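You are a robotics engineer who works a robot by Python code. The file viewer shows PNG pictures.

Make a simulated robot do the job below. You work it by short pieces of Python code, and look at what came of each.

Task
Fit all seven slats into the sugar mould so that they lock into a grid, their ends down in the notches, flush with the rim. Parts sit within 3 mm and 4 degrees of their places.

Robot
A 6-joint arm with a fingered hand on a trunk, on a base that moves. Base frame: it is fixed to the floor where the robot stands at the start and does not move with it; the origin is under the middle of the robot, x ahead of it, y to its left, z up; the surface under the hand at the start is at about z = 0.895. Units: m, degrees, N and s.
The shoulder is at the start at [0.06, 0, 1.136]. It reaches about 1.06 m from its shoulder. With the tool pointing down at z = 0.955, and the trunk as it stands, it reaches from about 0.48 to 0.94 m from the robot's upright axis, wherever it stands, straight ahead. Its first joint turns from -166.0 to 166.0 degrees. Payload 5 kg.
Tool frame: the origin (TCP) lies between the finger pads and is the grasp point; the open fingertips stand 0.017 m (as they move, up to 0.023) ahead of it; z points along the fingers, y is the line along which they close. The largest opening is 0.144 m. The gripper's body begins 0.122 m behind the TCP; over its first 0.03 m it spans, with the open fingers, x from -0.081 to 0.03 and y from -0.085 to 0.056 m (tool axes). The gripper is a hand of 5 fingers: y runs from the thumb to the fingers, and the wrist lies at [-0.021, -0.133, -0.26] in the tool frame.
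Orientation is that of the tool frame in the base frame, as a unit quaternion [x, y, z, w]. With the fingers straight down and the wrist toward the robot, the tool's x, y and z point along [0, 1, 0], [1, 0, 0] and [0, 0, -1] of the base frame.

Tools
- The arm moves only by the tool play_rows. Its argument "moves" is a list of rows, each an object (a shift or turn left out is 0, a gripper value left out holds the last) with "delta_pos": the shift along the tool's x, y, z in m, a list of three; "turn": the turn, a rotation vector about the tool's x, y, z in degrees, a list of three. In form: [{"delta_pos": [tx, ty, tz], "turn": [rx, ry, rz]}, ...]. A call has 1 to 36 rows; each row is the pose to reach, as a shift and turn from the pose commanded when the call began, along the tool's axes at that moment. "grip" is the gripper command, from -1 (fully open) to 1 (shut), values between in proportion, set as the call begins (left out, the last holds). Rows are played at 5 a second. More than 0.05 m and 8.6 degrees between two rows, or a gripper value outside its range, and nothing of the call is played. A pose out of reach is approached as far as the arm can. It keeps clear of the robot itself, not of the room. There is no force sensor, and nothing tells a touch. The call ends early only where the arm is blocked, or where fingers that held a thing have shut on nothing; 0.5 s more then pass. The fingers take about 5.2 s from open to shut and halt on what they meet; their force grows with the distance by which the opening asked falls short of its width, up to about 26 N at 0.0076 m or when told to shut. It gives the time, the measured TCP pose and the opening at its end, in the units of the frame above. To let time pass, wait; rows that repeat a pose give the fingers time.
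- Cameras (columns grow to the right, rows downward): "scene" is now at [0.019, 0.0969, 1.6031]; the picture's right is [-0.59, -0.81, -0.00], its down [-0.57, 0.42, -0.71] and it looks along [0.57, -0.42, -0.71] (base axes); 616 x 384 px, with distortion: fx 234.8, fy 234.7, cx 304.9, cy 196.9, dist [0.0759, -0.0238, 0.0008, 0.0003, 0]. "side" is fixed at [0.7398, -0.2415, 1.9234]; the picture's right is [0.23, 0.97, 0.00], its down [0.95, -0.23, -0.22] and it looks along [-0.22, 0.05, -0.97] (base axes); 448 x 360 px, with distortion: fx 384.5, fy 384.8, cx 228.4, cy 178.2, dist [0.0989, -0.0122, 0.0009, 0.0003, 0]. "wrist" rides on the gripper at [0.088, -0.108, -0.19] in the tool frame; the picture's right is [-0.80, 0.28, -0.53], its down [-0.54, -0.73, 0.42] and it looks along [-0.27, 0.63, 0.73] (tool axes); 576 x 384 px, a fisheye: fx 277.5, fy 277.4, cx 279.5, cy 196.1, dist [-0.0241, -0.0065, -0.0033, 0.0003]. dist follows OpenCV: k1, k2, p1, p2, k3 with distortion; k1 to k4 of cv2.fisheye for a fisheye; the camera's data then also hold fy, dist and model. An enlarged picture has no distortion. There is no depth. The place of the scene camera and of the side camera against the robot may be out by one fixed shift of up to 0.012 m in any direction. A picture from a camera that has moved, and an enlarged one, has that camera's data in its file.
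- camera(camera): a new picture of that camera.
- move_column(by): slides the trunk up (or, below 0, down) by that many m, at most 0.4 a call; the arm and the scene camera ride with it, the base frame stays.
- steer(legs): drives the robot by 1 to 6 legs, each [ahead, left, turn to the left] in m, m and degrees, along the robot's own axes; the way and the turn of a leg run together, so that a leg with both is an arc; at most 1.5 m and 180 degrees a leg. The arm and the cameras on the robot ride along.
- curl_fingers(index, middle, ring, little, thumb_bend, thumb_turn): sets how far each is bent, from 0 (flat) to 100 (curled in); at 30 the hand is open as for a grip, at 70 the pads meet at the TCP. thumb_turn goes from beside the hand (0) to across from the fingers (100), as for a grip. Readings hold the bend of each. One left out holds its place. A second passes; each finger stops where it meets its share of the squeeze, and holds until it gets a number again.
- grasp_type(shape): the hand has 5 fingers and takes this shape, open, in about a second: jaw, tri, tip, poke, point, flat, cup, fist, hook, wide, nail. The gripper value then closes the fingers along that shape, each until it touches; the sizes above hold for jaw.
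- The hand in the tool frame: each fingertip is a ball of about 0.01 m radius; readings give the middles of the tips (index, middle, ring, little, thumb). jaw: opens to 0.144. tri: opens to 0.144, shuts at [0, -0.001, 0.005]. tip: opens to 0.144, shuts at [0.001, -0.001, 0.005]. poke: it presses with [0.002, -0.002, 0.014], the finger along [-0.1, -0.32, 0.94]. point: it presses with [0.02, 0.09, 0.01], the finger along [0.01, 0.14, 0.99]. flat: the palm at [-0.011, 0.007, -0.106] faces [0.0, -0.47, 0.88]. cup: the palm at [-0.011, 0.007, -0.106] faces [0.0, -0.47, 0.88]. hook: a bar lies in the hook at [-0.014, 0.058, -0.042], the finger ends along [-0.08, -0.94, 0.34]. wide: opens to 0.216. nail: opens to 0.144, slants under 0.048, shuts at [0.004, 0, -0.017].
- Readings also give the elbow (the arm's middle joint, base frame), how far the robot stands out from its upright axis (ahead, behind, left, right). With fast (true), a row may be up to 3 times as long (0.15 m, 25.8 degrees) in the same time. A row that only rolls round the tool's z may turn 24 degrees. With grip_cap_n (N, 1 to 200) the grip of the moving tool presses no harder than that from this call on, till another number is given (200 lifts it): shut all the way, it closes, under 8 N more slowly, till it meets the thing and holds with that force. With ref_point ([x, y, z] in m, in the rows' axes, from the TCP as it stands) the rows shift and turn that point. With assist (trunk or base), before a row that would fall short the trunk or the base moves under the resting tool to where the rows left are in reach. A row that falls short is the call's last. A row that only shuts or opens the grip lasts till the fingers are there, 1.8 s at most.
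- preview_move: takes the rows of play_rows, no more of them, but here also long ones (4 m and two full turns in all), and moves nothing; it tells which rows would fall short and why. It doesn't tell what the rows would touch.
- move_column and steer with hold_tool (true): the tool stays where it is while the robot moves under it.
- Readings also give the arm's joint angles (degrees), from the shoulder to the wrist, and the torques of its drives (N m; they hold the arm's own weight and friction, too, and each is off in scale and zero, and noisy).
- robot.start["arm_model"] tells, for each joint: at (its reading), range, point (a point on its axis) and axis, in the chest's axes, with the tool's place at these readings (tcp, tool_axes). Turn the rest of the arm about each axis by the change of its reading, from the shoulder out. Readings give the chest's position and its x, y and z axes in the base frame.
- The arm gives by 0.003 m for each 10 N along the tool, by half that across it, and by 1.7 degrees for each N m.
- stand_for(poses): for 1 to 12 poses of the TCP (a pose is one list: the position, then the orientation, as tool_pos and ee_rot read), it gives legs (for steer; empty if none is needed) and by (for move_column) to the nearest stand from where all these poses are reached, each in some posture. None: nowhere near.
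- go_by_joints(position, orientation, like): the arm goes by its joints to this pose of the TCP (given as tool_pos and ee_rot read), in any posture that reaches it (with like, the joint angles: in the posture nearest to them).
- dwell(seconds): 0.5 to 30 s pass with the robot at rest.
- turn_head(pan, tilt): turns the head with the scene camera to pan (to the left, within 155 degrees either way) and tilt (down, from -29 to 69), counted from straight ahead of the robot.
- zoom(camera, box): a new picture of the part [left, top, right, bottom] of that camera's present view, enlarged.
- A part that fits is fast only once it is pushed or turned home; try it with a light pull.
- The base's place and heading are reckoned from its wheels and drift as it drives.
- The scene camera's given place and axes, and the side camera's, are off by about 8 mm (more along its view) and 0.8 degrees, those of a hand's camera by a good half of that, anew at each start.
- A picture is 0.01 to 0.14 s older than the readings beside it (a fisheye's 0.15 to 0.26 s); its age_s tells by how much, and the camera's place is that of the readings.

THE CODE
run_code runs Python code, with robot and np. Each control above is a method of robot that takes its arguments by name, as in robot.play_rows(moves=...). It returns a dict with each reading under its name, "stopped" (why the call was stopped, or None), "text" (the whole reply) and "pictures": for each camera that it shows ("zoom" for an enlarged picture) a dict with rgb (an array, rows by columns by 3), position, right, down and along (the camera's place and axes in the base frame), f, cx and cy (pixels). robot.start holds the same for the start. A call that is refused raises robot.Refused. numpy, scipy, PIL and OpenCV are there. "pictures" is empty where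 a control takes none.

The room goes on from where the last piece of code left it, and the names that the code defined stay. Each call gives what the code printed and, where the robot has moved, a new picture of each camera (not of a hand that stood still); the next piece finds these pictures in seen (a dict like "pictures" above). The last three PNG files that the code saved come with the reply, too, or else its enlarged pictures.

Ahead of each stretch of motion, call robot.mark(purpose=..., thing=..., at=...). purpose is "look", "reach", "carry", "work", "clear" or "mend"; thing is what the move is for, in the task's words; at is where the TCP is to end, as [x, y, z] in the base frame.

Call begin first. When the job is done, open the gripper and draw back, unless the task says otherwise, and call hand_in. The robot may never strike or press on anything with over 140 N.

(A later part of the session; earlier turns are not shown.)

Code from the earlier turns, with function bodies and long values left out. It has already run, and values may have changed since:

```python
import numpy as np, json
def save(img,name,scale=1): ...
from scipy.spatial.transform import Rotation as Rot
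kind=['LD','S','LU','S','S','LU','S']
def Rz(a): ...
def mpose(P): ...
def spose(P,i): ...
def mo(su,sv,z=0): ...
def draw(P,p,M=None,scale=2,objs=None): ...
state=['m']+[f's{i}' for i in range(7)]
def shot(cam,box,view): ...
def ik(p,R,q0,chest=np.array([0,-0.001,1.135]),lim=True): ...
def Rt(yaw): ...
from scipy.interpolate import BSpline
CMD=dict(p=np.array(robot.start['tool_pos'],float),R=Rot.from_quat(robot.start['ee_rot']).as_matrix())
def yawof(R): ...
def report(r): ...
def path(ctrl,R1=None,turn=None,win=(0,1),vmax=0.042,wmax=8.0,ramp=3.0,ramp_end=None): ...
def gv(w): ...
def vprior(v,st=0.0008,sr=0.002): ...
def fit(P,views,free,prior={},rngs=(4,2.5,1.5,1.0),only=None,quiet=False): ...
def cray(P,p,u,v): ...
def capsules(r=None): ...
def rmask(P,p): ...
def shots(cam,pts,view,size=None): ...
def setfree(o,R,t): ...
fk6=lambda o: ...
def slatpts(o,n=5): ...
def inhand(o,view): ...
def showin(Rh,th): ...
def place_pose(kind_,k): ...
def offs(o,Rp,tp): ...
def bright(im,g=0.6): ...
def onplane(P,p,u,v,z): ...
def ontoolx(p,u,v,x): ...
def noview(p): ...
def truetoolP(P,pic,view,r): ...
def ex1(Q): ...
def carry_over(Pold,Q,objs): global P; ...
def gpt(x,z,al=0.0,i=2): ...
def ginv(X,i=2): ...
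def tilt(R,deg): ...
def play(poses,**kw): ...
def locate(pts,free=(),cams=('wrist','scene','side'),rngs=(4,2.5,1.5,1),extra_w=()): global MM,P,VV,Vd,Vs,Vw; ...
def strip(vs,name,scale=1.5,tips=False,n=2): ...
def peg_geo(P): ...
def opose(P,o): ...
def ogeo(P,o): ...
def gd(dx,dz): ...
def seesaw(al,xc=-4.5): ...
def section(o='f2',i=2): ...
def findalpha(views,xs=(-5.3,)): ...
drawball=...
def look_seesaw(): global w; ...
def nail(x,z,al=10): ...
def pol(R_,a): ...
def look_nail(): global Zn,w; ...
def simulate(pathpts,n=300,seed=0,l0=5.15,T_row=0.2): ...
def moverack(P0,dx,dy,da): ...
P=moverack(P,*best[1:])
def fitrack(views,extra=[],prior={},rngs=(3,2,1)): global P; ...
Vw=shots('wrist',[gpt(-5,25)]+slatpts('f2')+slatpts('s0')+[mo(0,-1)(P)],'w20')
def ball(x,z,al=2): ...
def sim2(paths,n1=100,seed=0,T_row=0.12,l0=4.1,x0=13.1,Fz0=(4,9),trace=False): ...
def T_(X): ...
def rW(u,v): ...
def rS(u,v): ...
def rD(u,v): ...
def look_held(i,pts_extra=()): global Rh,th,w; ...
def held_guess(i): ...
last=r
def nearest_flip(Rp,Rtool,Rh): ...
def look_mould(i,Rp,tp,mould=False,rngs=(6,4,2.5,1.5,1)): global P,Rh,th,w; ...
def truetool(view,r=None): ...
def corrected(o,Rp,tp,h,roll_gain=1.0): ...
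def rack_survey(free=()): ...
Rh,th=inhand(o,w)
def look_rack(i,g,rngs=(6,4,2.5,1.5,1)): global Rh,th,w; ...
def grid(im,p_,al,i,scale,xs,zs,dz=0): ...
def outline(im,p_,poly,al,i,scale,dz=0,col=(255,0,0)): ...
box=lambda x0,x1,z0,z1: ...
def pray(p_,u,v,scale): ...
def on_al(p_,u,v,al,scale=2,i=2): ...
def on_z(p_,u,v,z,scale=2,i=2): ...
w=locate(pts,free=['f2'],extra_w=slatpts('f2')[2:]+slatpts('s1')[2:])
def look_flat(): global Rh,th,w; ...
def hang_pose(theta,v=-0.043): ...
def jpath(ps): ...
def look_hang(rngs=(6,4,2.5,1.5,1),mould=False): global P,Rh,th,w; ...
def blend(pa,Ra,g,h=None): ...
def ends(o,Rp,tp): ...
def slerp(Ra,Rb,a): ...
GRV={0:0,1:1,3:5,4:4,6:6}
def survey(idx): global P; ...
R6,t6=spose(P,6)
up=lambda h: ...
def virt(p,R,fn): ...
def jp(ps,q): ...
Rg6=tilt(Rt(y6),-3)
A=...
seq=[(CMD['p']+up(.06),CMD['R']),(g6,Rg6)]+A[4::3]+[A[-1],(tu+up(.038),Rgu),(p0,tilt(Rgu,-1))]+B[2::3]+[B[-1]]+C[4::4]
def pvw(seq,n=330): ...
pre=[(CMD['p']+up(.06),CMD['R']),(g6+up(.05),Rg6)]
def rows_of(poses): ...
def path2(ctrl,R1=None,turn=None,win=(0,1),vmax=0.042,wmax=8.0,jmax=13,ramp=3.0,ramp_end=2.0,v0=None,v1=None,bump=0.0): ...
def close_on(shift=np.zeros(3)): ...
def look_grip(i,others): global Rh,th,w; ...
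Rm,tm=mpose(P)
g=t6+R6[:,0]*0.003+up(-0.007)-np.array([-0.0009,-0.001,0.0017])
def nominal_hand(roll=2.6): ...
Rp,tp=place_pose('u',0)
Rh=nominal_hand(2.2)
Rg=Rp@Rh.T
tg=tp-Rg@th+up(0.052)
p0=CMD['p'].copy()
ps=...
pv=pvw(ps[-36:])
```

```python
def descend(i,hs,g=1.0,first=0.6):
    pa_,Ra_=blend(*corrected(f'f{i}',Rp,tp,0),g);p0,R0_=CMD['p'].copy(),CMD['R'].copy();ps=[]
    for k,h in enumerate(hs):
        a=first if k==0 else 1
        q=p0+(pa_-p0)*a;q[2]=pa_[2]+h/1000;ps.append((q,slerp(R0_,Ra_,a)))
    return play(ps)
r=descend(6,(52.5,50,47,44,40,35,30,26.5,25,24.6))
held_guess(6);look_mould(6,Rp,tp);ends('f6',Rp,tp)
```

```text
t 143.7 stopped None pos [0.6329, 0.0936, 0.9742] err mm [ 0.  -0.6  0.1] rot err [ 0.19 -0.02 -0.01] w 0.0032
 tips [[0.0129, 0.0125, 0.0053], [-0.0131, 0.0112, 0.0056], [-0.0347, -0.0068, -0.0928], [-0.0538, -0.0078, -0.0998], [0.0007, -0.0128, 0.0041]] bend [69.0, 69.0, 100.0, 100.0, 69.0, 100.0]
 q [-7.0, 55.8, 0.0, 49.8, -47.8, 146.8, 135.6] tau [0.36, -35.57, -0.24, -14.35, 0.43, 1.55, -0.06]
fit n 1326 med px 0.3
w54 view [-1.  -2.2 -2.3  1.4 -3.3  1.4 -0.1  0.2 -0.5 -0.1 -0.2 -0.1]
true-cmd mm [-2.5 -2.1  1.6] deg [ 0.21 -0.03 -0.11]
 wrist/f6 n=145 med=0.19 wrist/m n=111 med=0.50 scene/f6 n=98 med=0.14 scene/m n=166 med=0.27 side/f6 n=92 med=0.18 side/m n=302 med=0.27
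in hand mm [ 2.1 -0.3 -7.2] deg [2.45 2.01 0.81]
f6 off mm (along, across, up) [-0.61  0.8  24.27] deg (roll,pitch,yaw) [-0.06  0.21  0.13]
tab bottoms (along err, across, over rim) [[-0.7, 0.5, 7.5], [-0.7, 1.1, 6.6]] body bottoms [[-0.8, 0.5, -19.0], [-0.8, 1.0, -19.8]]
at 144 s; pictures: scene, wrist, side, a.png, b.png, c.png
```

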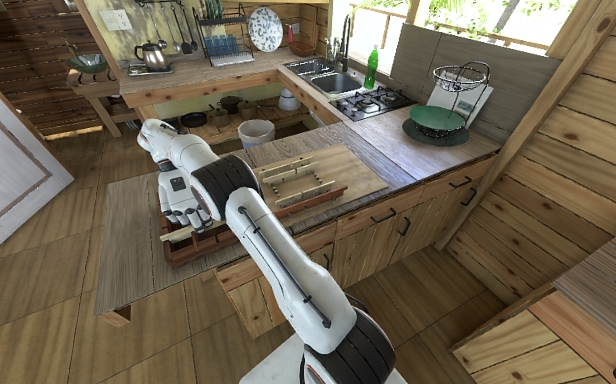

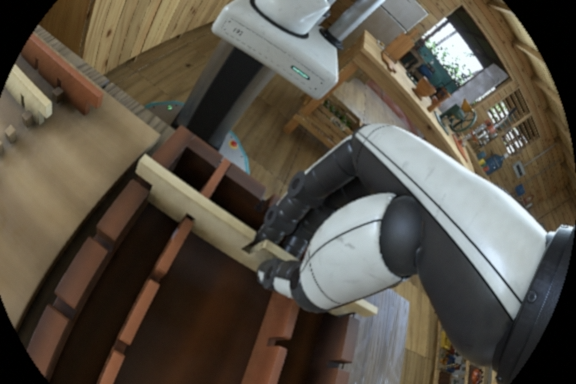

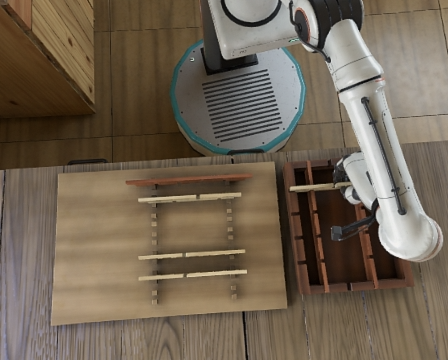

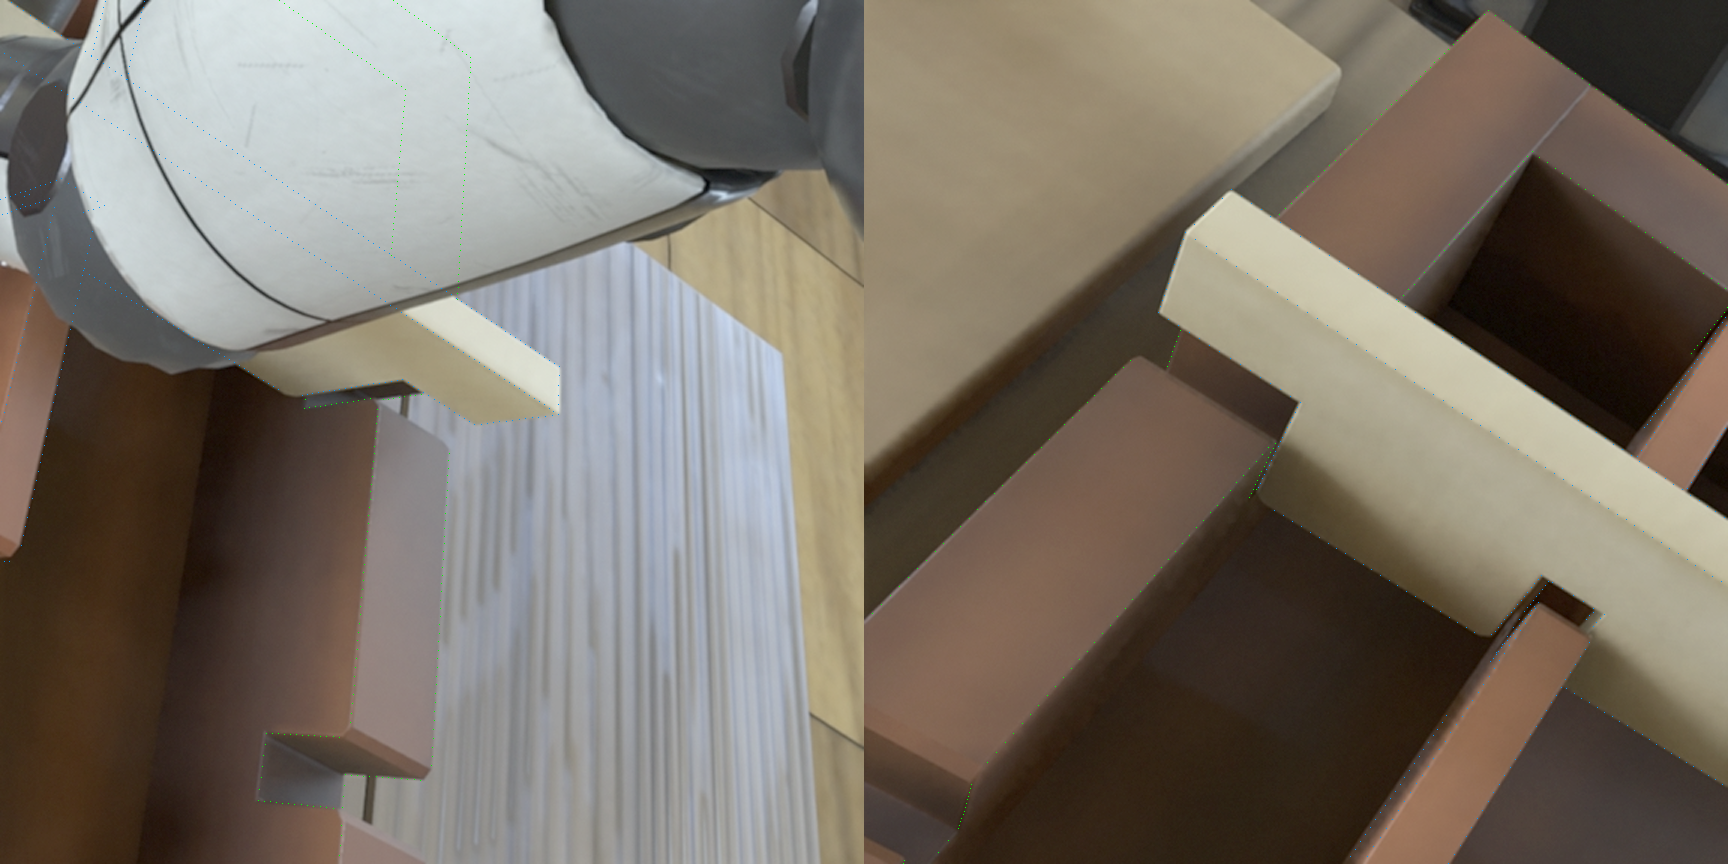

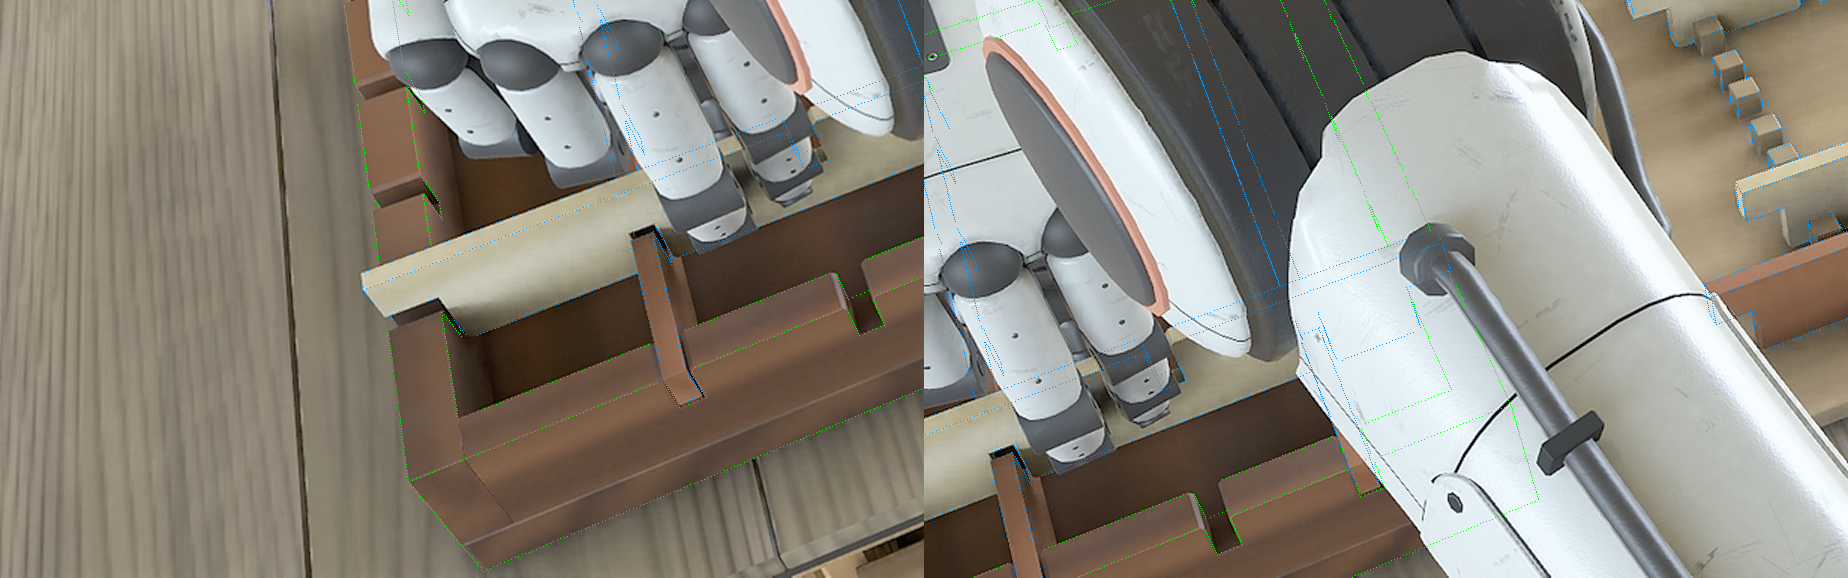

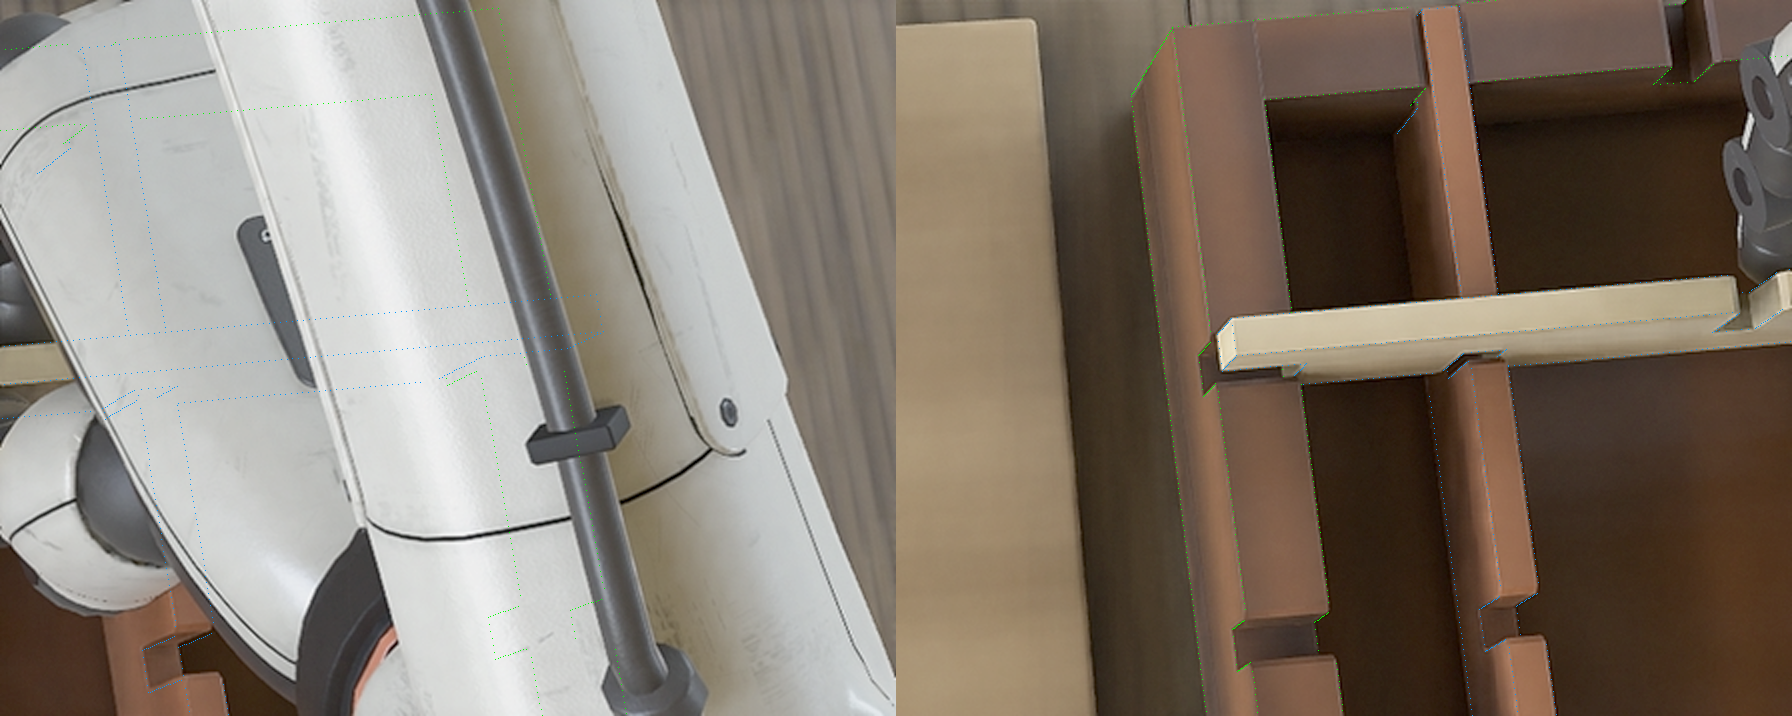

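```python
r=descend(6,(23.3,21.5,19,16.5,13.5,9.5,5.5,2.2,0.4,0),g=0.9,first=1)
held_guess(6);look_mould(6,Rp,tp);ends('f6',Rp,tp)
```

```text
t 145.7 stopped None pos [0.6337, 0.0943, 0.9502] err mm [ 0.  -0.4  0.4] rot err [-0.   -0.04  0.11] w 0.0031
 tips [[0.0129, 0.0125, 0.0053], [-0.0133, 0.0118, 0.006], [-0.0347, -0.0068, -0.0928], [-0.0538, -0.0078, -0.0998], [0.0007, -0.0128, 0.0041]] bend [69.0, 69.0, 100.0, 100.0, 69.0, 100.0]
 q [-7.0, 57.2, 0.0, 50.5, -44.4, 142.3, 138.7] tau [-1.05, -36.13, -0.41, -13.55, 0.48, 1.58, -0.09]
fit n 1532 med px 0.42
w55 view [ 0.3 -2.  -2.3  0.1  5.5  1.  -1.7  0.8  0.1 -0.5 -1.2 -0.2]
true-cmd mm [-2.1 -2.1  1.9] deg [-0.39 -0.21  0.3 ]
 wrist/f6 n=137 med=0.18 wrist/m n=137 med=1.30 scene/f6 n=63 med=0.16 scene/m n=197 med=0.37 side/f6 n=128 med=0.16 side/m n=415 med=0.27
in hand mm [ 2.2 -0.2 -7.4] deg [2.44 1.53 1.14]
f6 off mm (along, across, up) [-0.08 -0.19  0.52] deg (roll,pitch,yaw) [-0.25  0.12  0.08]
tab bottoms (along err, across, over rim) [[-0.1, -0.4, -16.4], [-0.1, -0.1, -17.0]] body bottoms [[-0.2, -0.5, -42.9], [-0.2, -0.2, -43.4]]
at 146 s; pictures: scene, wrist, side, a.png, b.png, c.png
```

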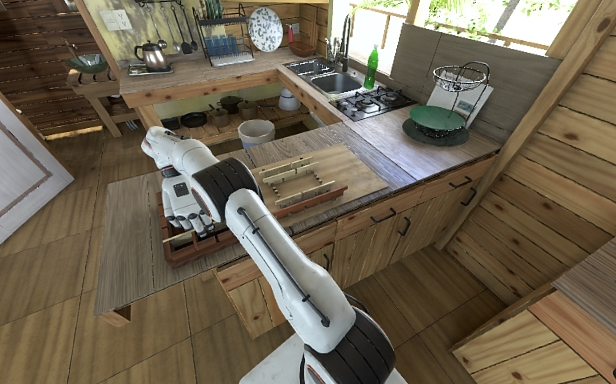

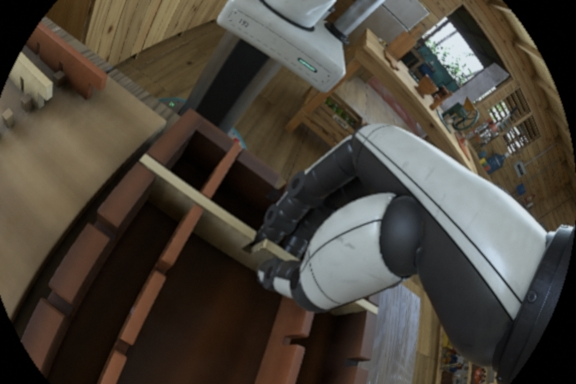

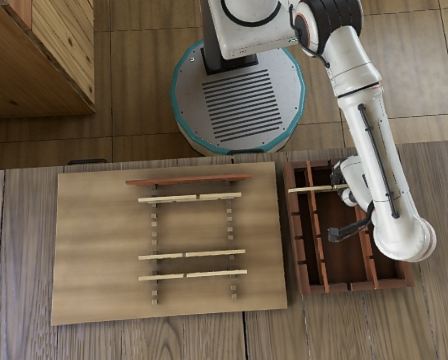

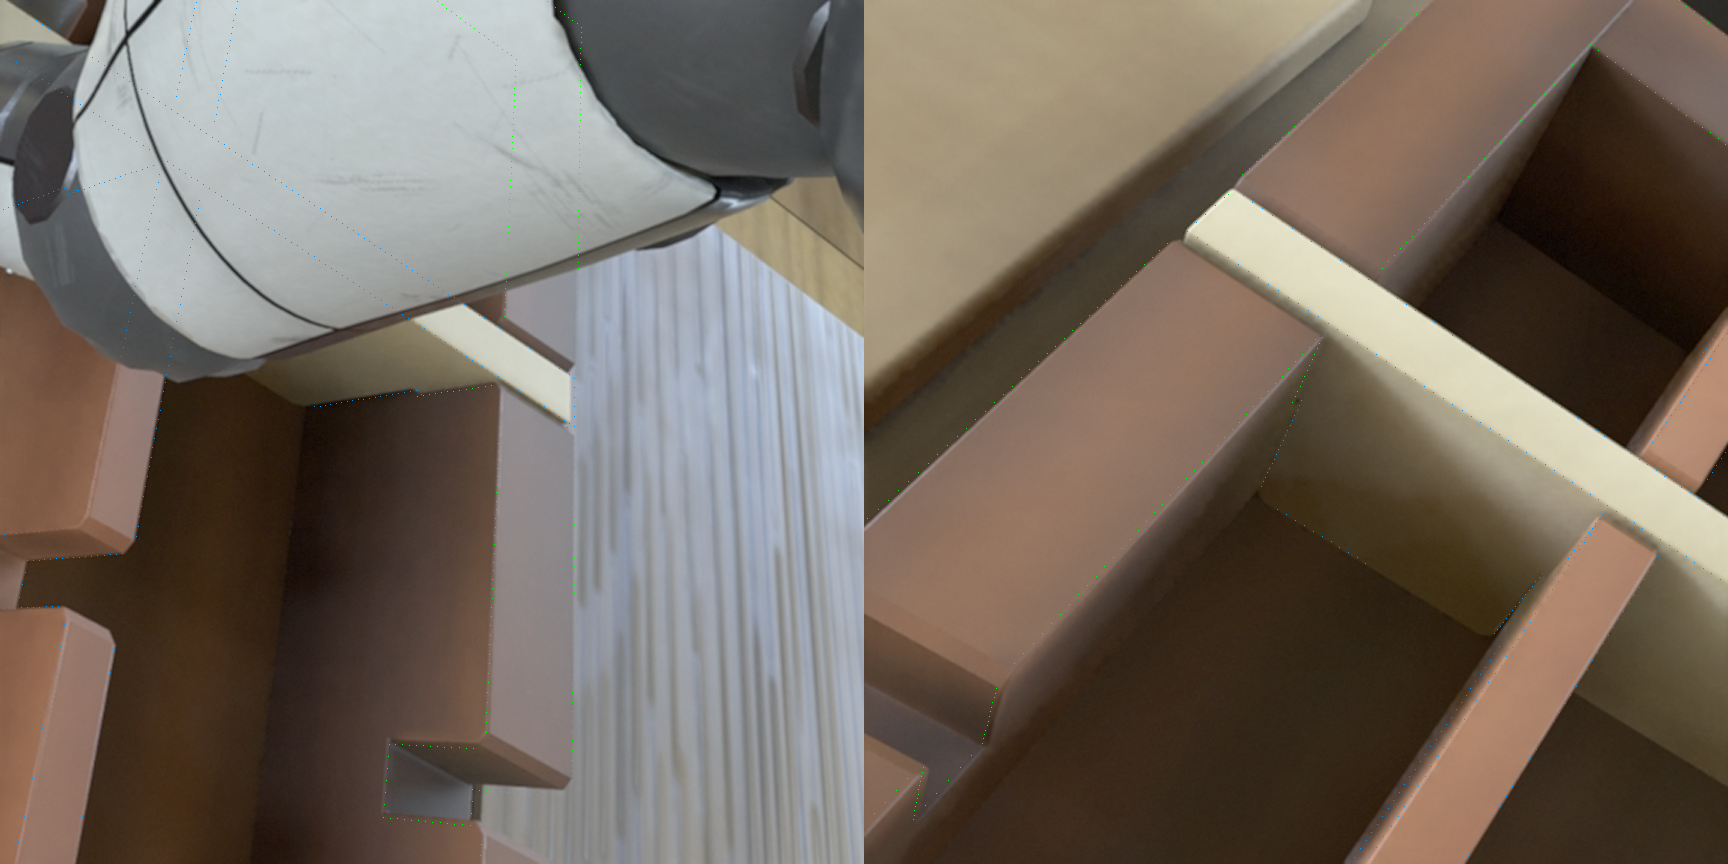

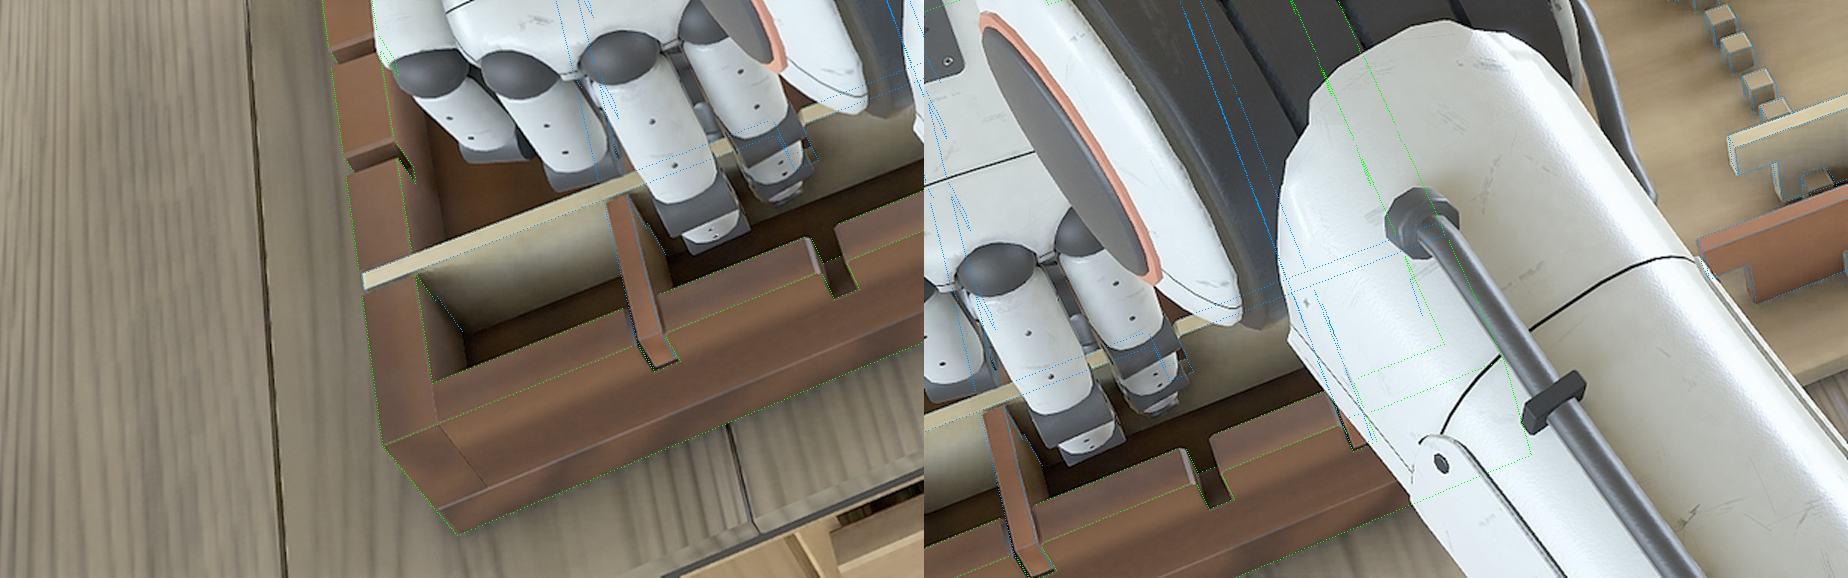

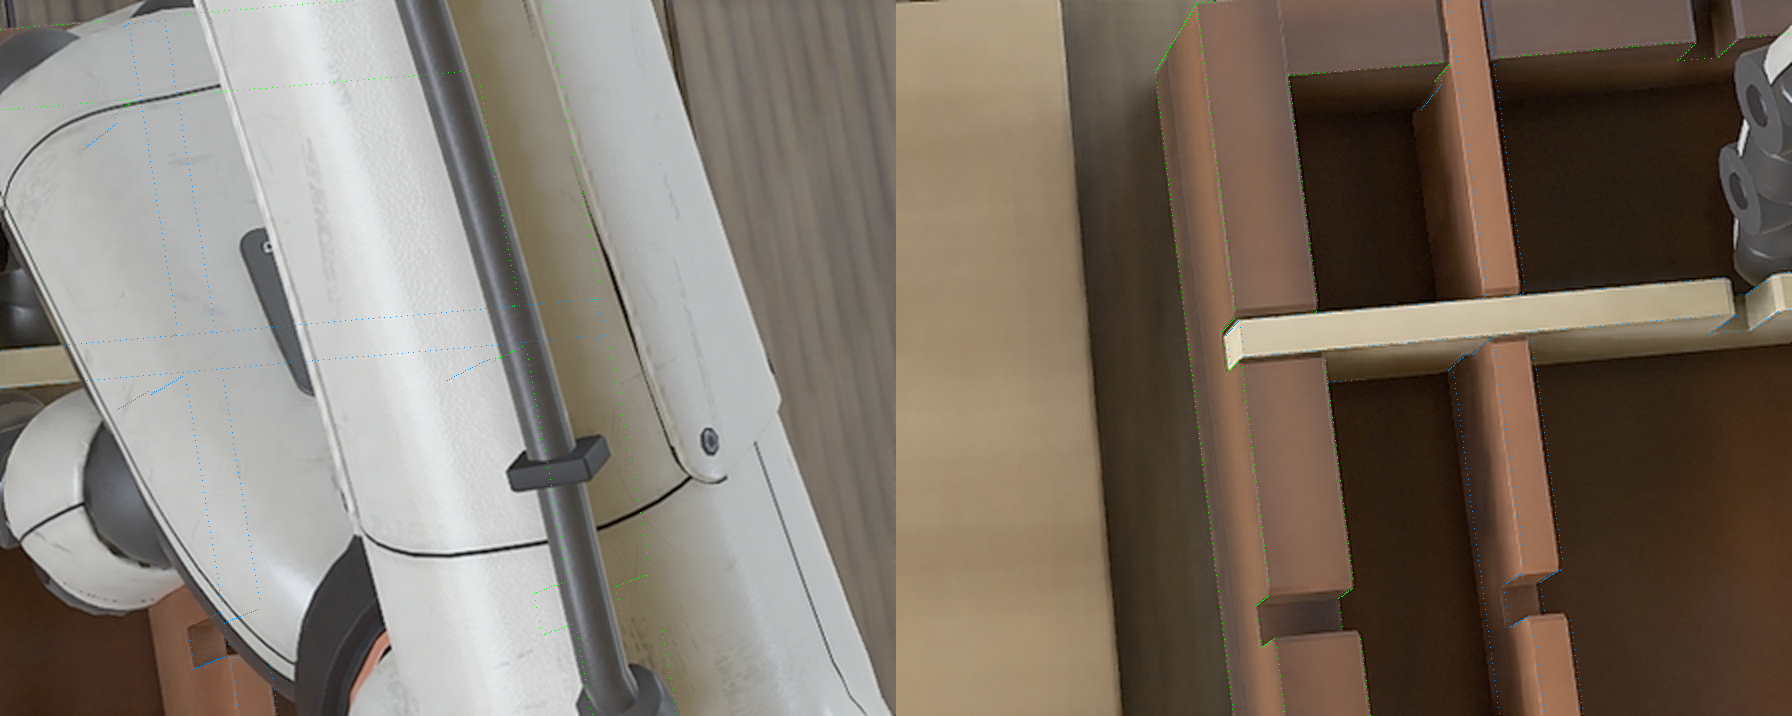

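```python
def seat(i,kind_,k):
    R,t=place_pose(kind_,k);Ro,_=opose(P,f'f{i}')
    if Ro[:,0]@R[:,0]<0: R=R@Rz(np.pi)
    setfree(f'f{i}',R,t+up(0.0003))
seat(2,'v',0);seat(5,'v',2);seat(6,'u',0)
p0=CMD['p'].copy()
robot.mark(purpose='clear',thing='short slat in the mould',at=(p0+up(.04)).tolist())
r=play([(p0,CMD['R'])],grip=gv(0.016))
R1,t1=spose(P,1);Rg1=tilt(Rt(np.degrees(P['s1a'])-90),-3)
g=t1+R1[:,0]*0.003+up(-0.0055)-np.array([-0.0018,-0.0015,0.0017])-Rg1[:,1]*0.0015
robot.mark(purpose='reach',thing='short slat',at=g.tolist())
hov=g+up(.027)
ps=path2([p0+up(.028),p0+up(.05),hov+up(.03),hov],Rg1,win=(0.03,0.01),v1=(0.008,0.3))
print(np.round([p for p,_ in ps],4).tolist())
pv=pvw(ps);assert 'every row' in pv['text']
r=play(ps)
def look_hover(i,others):
    global w
    o=f'f{i}';Ro,to=opose(P,o)
    w=locate(slatpts(o)+[x for k in others[:1] for x in slatpts(f'f{k}')[:2]],extra_w=[x for k in others[1:] for x in slatpts(f'f{k}')[:2]]+[gpt(0,14,s*98,g) for g in(2,3) for s in(-1,1)],rngs=(8,6,4,2.5,1.5,1))
    p,R=truetool(w);T=np.array(last['fingertips'])[[0,1,4]]@R.T+p;print('tips in slat',np.round((T-to)@Ro*1000,1).tolist(),'tcp',np.round((p-to)@Ro*1000,1))
    strip(Vw,'a.png',1.5);return p,R
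p,R=look_hover(1,[0,4])
```

```text
t 147.2 stopped None pos [0.6332, 0.0956, 0.9504] err mm [-0.5  0.9  0.6] rot err [-0.   -0.04  0.11] w 0.0164
 tips [[0.0131, 0.0176, 0.0061], [-0.0133, 0.0198, 0.0061], [-0.0348, -0.0096, -0.081], [-0.0524, -0.0106, -0.09], [-0.0009, -0.019, 0.0039]] bend [65.0, 65.0, 96.0, 97.0, 66.0, 100.0]
 q [-7.1, 57.2, 0.0, 50.6, -44.2, 142.0, 138.9] tau [-0.42, -34.81, 1.1, -13.43, 0.51, 1.69, -0.25]
rows 16 q min [ -7.  49.   0.  47. -72. 143. 103.] max [ 24.  58.   0.  58. -45. 153. 138.]
[[0.6337, 0.0947, 0.9566], [0.6337, 0.0947, 0.9769], [0.6303, 0.0744, 0.9948], [0.6235, 0.0334, 0.9977], [0.6167, -0.0077, 0.9991], [0.6099, -0.0488, 0.9997], [0.603, -0.0899, 0.9999], [0.5962, -0.131, 0.9997], [0.5894, -0.1721, 0.9987], [0.583, -0.2109, 0.9963], [0.5781, -0.2403, 0.9931], [0.5745, -0.2619, 0.9891], [0.5719, -0.2776, 0.9842], [0.5702, -0.2881, 0.9781], [0.5696, -0.2918, 0.9721], [0.5695, -0.292, 0.9701]]
16 every row is in reach
t 151.5 stopped None pos [0.5707, -0.2923, 0.9708] err mm [ 1.2 -0.3  0.7] rot err [ 0.06  0.09 -0.24] w 0.0164
 tips [[0.0131, 0.0176, 0.0061], [-0.0133, 0.0198, 0.0061], [-0.0352, -0.0097, -0.0786], [-0.0505, -0.0121, -0.0877], [-0.0009, -0.019, 0.0039]] bend [65.0, 65.0, 95.0, 96.0, 66.0, 100.0]
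 q [24.3, 56.0, 0.0, 50.0, -70.1, 148.3, 105.1] tau [-0.4, -35.1, -1.06, -13.93, -0.8, 0.47, -0.16]
fit n 1661 med px 0.32
w56 view [-3.2 -1.7 -2.   2.8  1.7  3.1 -0.2  0.2 -0.9  0.1 -0.2 -0.3]
true-cmd mm [-1.7 -3.2  2.4] deg [ 0.03 -0.09 -0.15]
tips in slat [[17.7, -15.9, 16.9], [-8.7, -18.1, 17.0], [3.8, 20.8, 17.3]] tcp [ 4.6  2.  22.1]
at 151 s; pictures: scene, wrist, side, a.png
```

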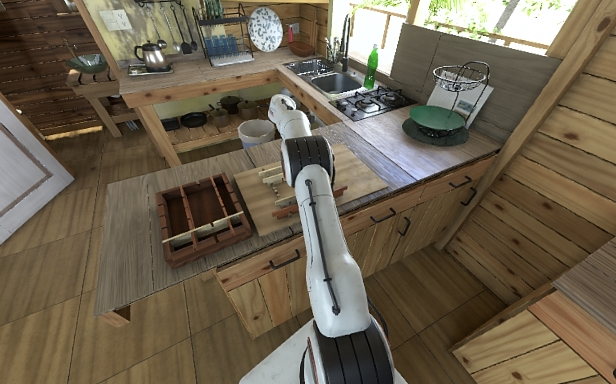

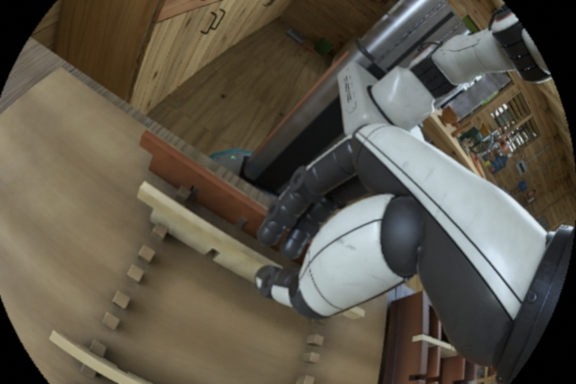

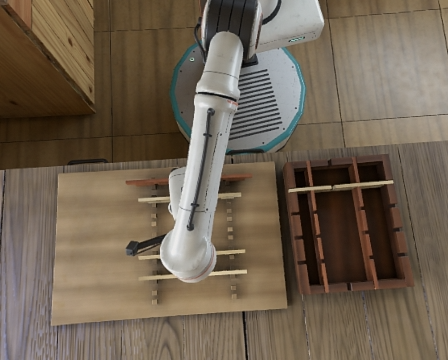

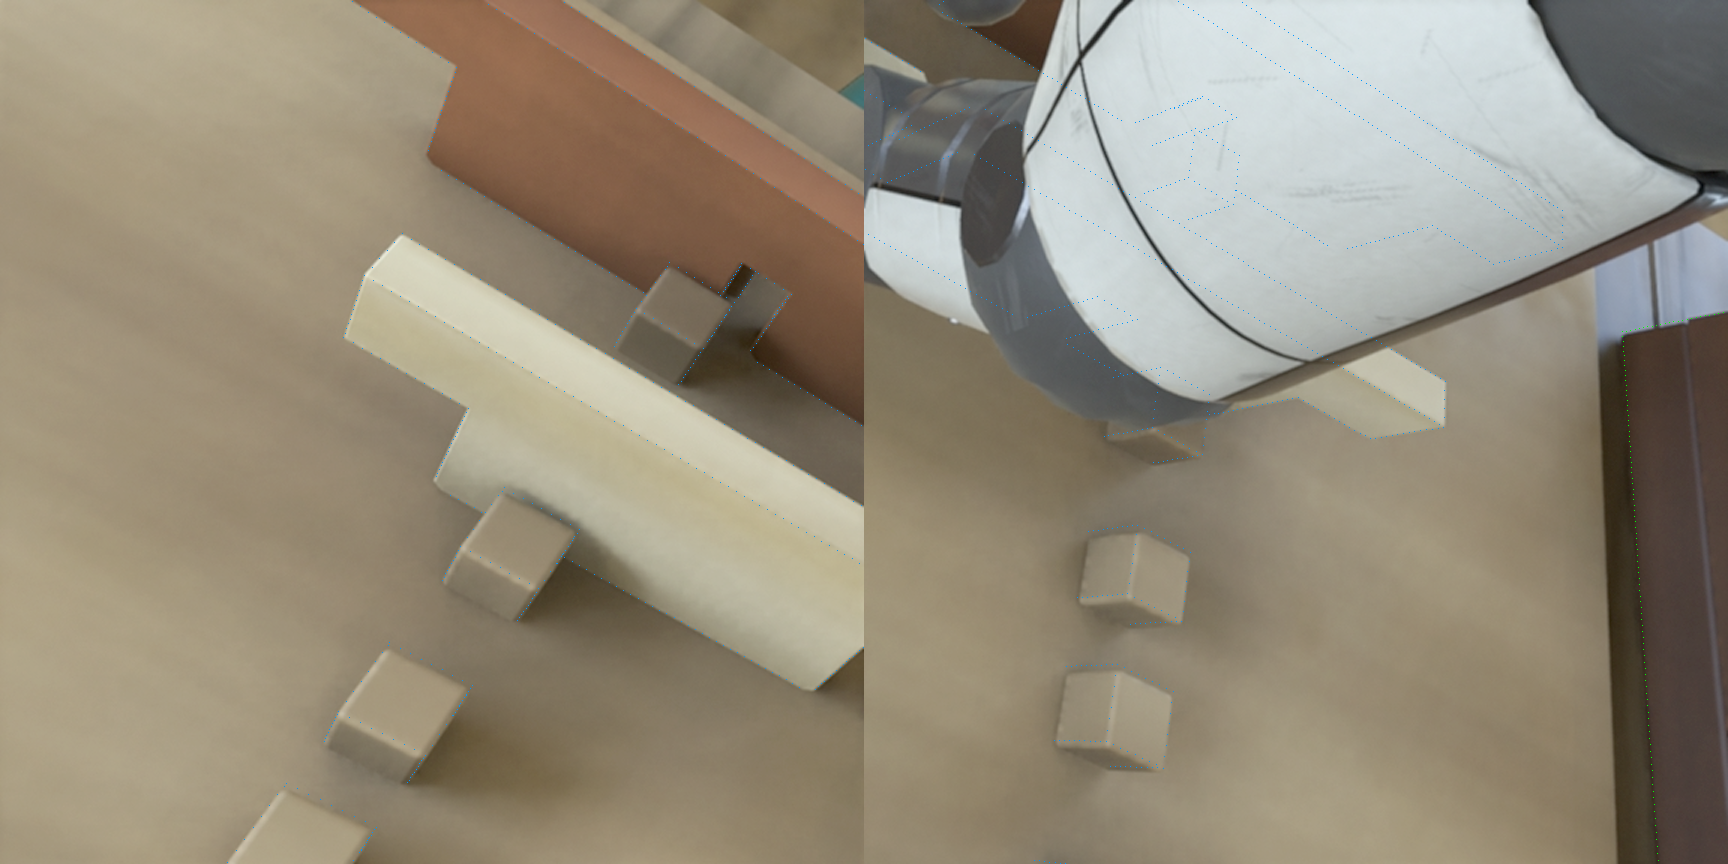

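```python
Ro,to=opose(P,'f1')
g=CMD['p']+(to+Ro@np.array([0.003,0.0018,-0.0055])-p)
r=play(path([g],CMD['R'],vmax=0.009,ramp=1.5,ramp_end=2.5))
r=close_on(-Ro[:,1]*0.002)
look_grip(1,[0,4])
```

```text
t 153.0 stopped None pos [0.5703, -0.2901, 0.9438] err mm [0.7 0.3 1.3] rot err [ 0.06  0.09 -0.24] w 0.0157
 tips [[0.0131, 0.0176, 0.0061], [-0.013, 0.0184, 0.0063], [-0.0352, -0.0097, -0.0786], [-0.0505, -0.0121, -0.0877], [-0.0009, -0.019, 0.0039]] bend [65.0, 66.0, 95.0, 96.0, 66.0, 100.0]
 q [24.2, 57.3, 0.0, 51.7, -65.0, 142.1, 110.6] tau [0.05, -34.65, 0.04, -13.52, -0.69, 0.72, -0.14]
t 154.8 stopped None pos [0.5691, -0.2889, 0.9425] err mm [1.5 1.1 0. ] rot err [ 0.13 -0.   -0.24] w 0.003
 tips [[0.013, 0.0112, 0.0065], [-0.0119, 0.0118, 0.0045], [-0.0348, -0.009, -0.0905], [-0.052, -0.0092, -0.0981], [0.0002, -0.0132, 0.0038]] bend [69.0, 69.0, 100.0, 100.0, 69.0, 100.0]
 q [24.3, 56.9, 0.0, 52.4, -64.3, 141.3, 111.3] tau [-0.24, -33.42, -0.47, -13.36, -1.12, 0.68, -0.08]
fit n 1196 med px 0.46
w57 view [-0.9 -1.4 -1.7 -1.4 -0.4  1.3 -0.3  0.3 -0.7  0.  -0.3 -0.6]
true-cmd mm [-2.  -2.1  2.6] deg [ 0.    0.12 -0.16]
in hand mm [-1.4 -0.4 -6. ] deg [ 2.59  0.08 -0.15]
f1 off mm (along, across, up) [ 0.52 -0.04  0.68] deg (roll,pitch,yaw) [-0.52 -0.1  -0.02]
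tips in slat [[14.4, -12.2, -12.0], [-10.5, -12.6, -9.9], [1.7, 12.3, -10.4]]
at 155 s; pictures: scene, wrist, side, a.png
```

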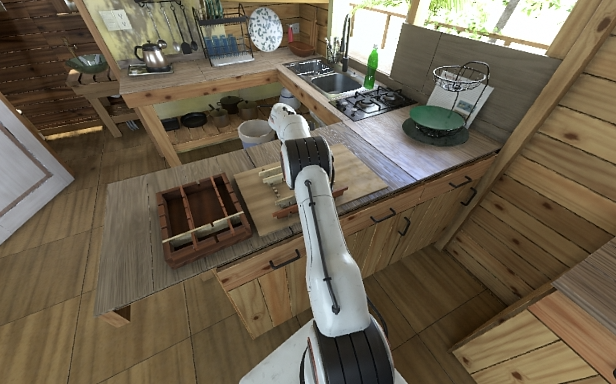

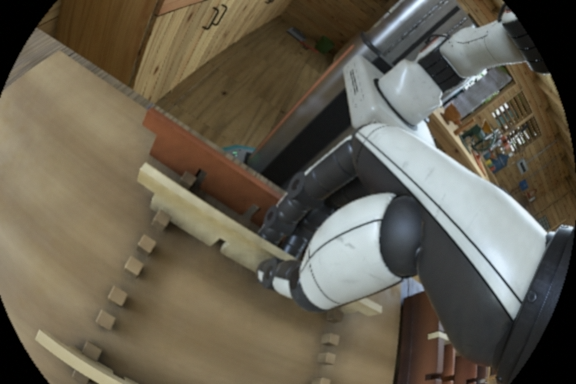

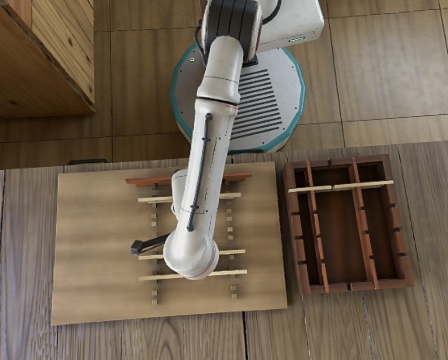

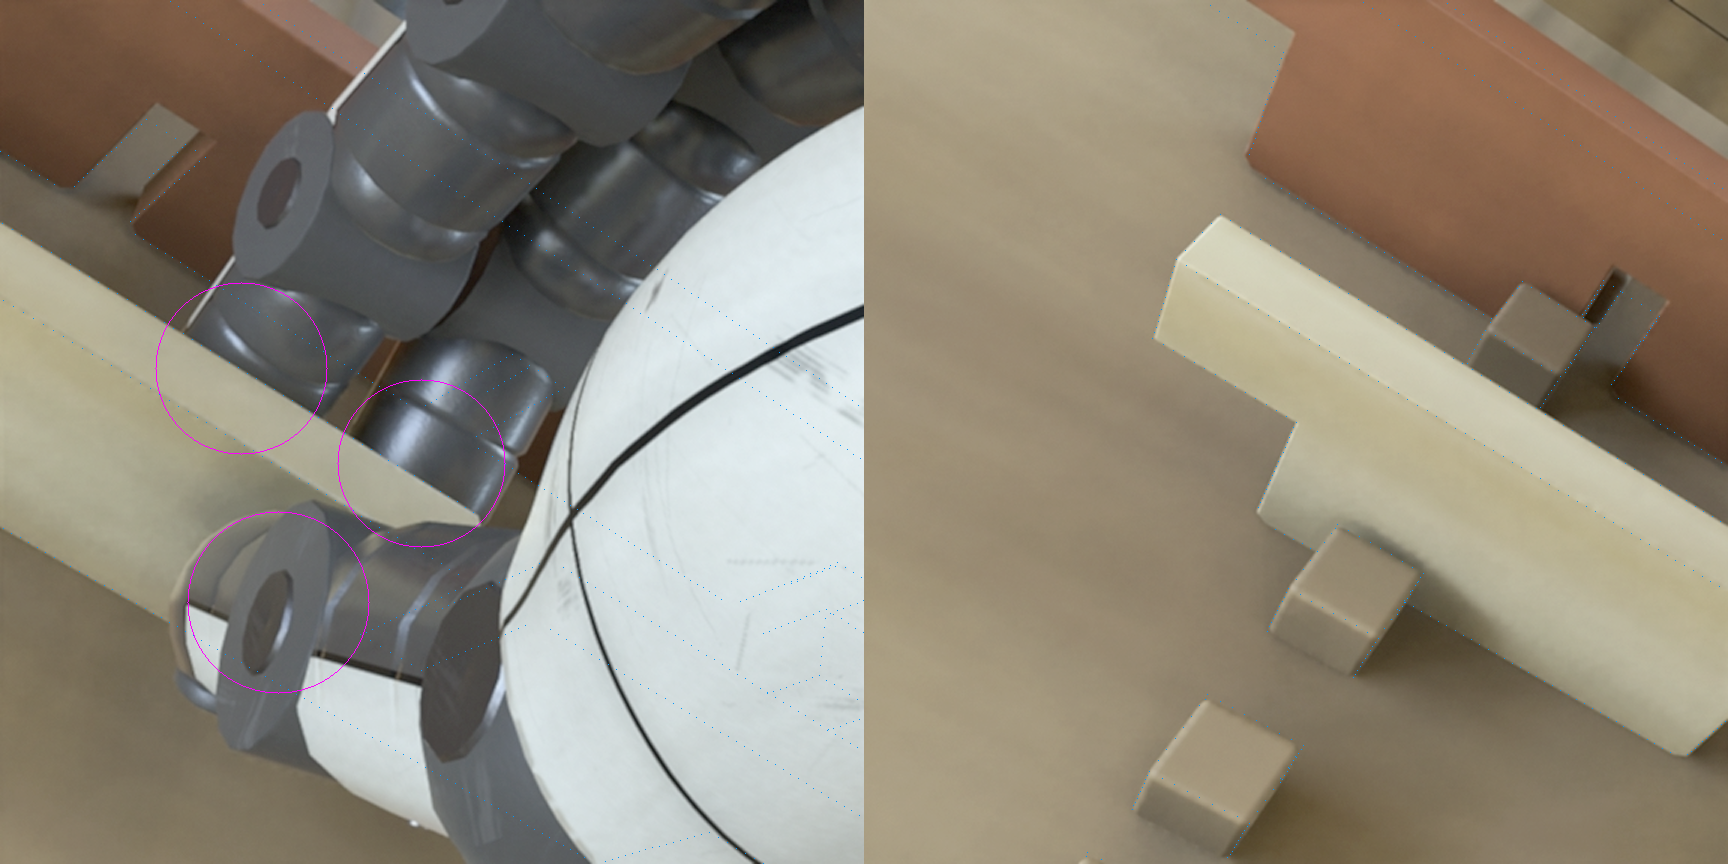

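```python
Rp,tp=place_pose('u',1);Rh=nominal_hand(2.8)
Rg=Rp@Rh.T;tg=tp-Rg@th+up(0.052)+[0.0015,0.0005,0];p0=CMD['p'].copy();print(yawof(Rg),tg)
robot.mark(purpose='carry',thing='short slat',at=(tp-Rg@th).tolist())
ps=path2([p0+up(.045),p0+up(.078),[0.6,-0.13,1.028],tg+up(.025),tg],Rg,turn=180,win=(0.065,0.02),vmax=0.034,wmax=8.3,jmax=14,ramp=2,ramp_end=3,v0=(0.009,0.3),v1=(0.008,0.4),bump=5)
print(np.round([p-p0 for p,_ in ps[:9]],4).tolist())
pv=pvw(ps[-36:])
def lowest(ps,i):
    """least height of the held slat over the rim while any of it is over the mould"""
    h=(P['Ls'] if kind[i]=='S' else P['Ll'])/2;Rm,tm=mpose(P);out=[]
    X=np.array([[x,0,-P['H']] for x in np.linspace(-h,h,15)])
    for p_,R_ in ps:
        Y=((X@Rh.T+th)@R_.T+p_-tm)@Rm;ok=(abs(Y[:,0])<0.175)&(abs(Y[:,1])<0.143)
        out.append(round(1000*Y[ok,2].min()) if ok.any() else None)
    return out
print(lowest(ps,1))
assert len(ps)<=36 and 'every row' in pv['text']
r=play(ps)
state.remove('f0')
held_guess(1);look_mould(1,Rp,tp,rngs=(10,8,6,4,2.5,1.5,1));ends('f1',Rp,tp)
```

```text
-8.666504407751878 [0.6933 0.083  1.0046]
rows 32 q min [-10.  11.   0.  48. -79.  23.  37.] max [ 24.  57.   0. 112. -38. 159. 111.]
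[[0.0, 0.0, 0.0023], [0.0, -0.0, 0.0102], [0.0, -0.0, 0.024], [0.0, 0.0, 0.0424], [0.0004, 0.0021, 0.0665], [0.0059, 0.0294, 0.0768], [0.0098, 0.0486, 0.0795], [0.0128, 0.0632, 0.0808], [0.0157, 0.0775, 0.0816]]
32 every row is in reach
[None, None, None, None, None, None, None, None, None, None, None, None, None, None, None, None, None, None, 32, 32, 32, 33, 33, 33, 32, 31, 30, 26, 20, 14, 10, 8]
t 162.1 stopped None pos [0.6924, 0.0819, 1.0047] err mm [-0.9 -1.1  0.1] rot err [-0.19  0.13  0.06] w 0.003
 tips [[0.013, 0.0112, 0.0065], [-0.0119, 0.0118, 0.0045], [-0.0366, -0.0066, -0.0926], [-0.0525, -0.0074, -0.1001], [0.0002, -0.0132, 0.0038]] bend [69.0, 69.0, 100.0, 100.0, 69.0, 100.0]
 q [-9.7, 15.9, 0.0, 109.5, -42.0, 23.0, 43.0] tau [-0.1, -26.36, -0.38, -16.81, -0.66, -1.58, -0.04]
fit n 2738 med px 0.33
w58 view [-0.4  0.4 -0.4  2.1 -0.5 -1.5 -2.4  0.1  1.   0.9 -1.5 -0.6]
true-cmd mm [-0.7  0.4  0.7] deg [-0.02  0.16 -0.01]
 wrist/f1 n=134 med=0.24 wrist/m n=238 med=0.62 scene/f1 n=239 med=0.16 scene/m n=384 med=0.33 side/f1 n=89 med=0.22 side/m n=475 med=0.30
in hand mm [-1.4 -0.4 -5.7] deg [ 2.25 -0.25 -0.03]
f1 off mm (along, across, up) [ 1.09 -0.7  52.35] deg (roll,pitch,yaw) [-0.39  0.29  0.01]
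tab bottoms (along err, across, over rim) [[1.0, -0.8, 35.8], [1.0, -0.8, 34.5]] body bottoms [[0.9, -1.0, 9.3], [0.9, -1.0, 8.1]]
at 162 s; pictures: scene, wrist, side, a.png, b.png, c.png
```

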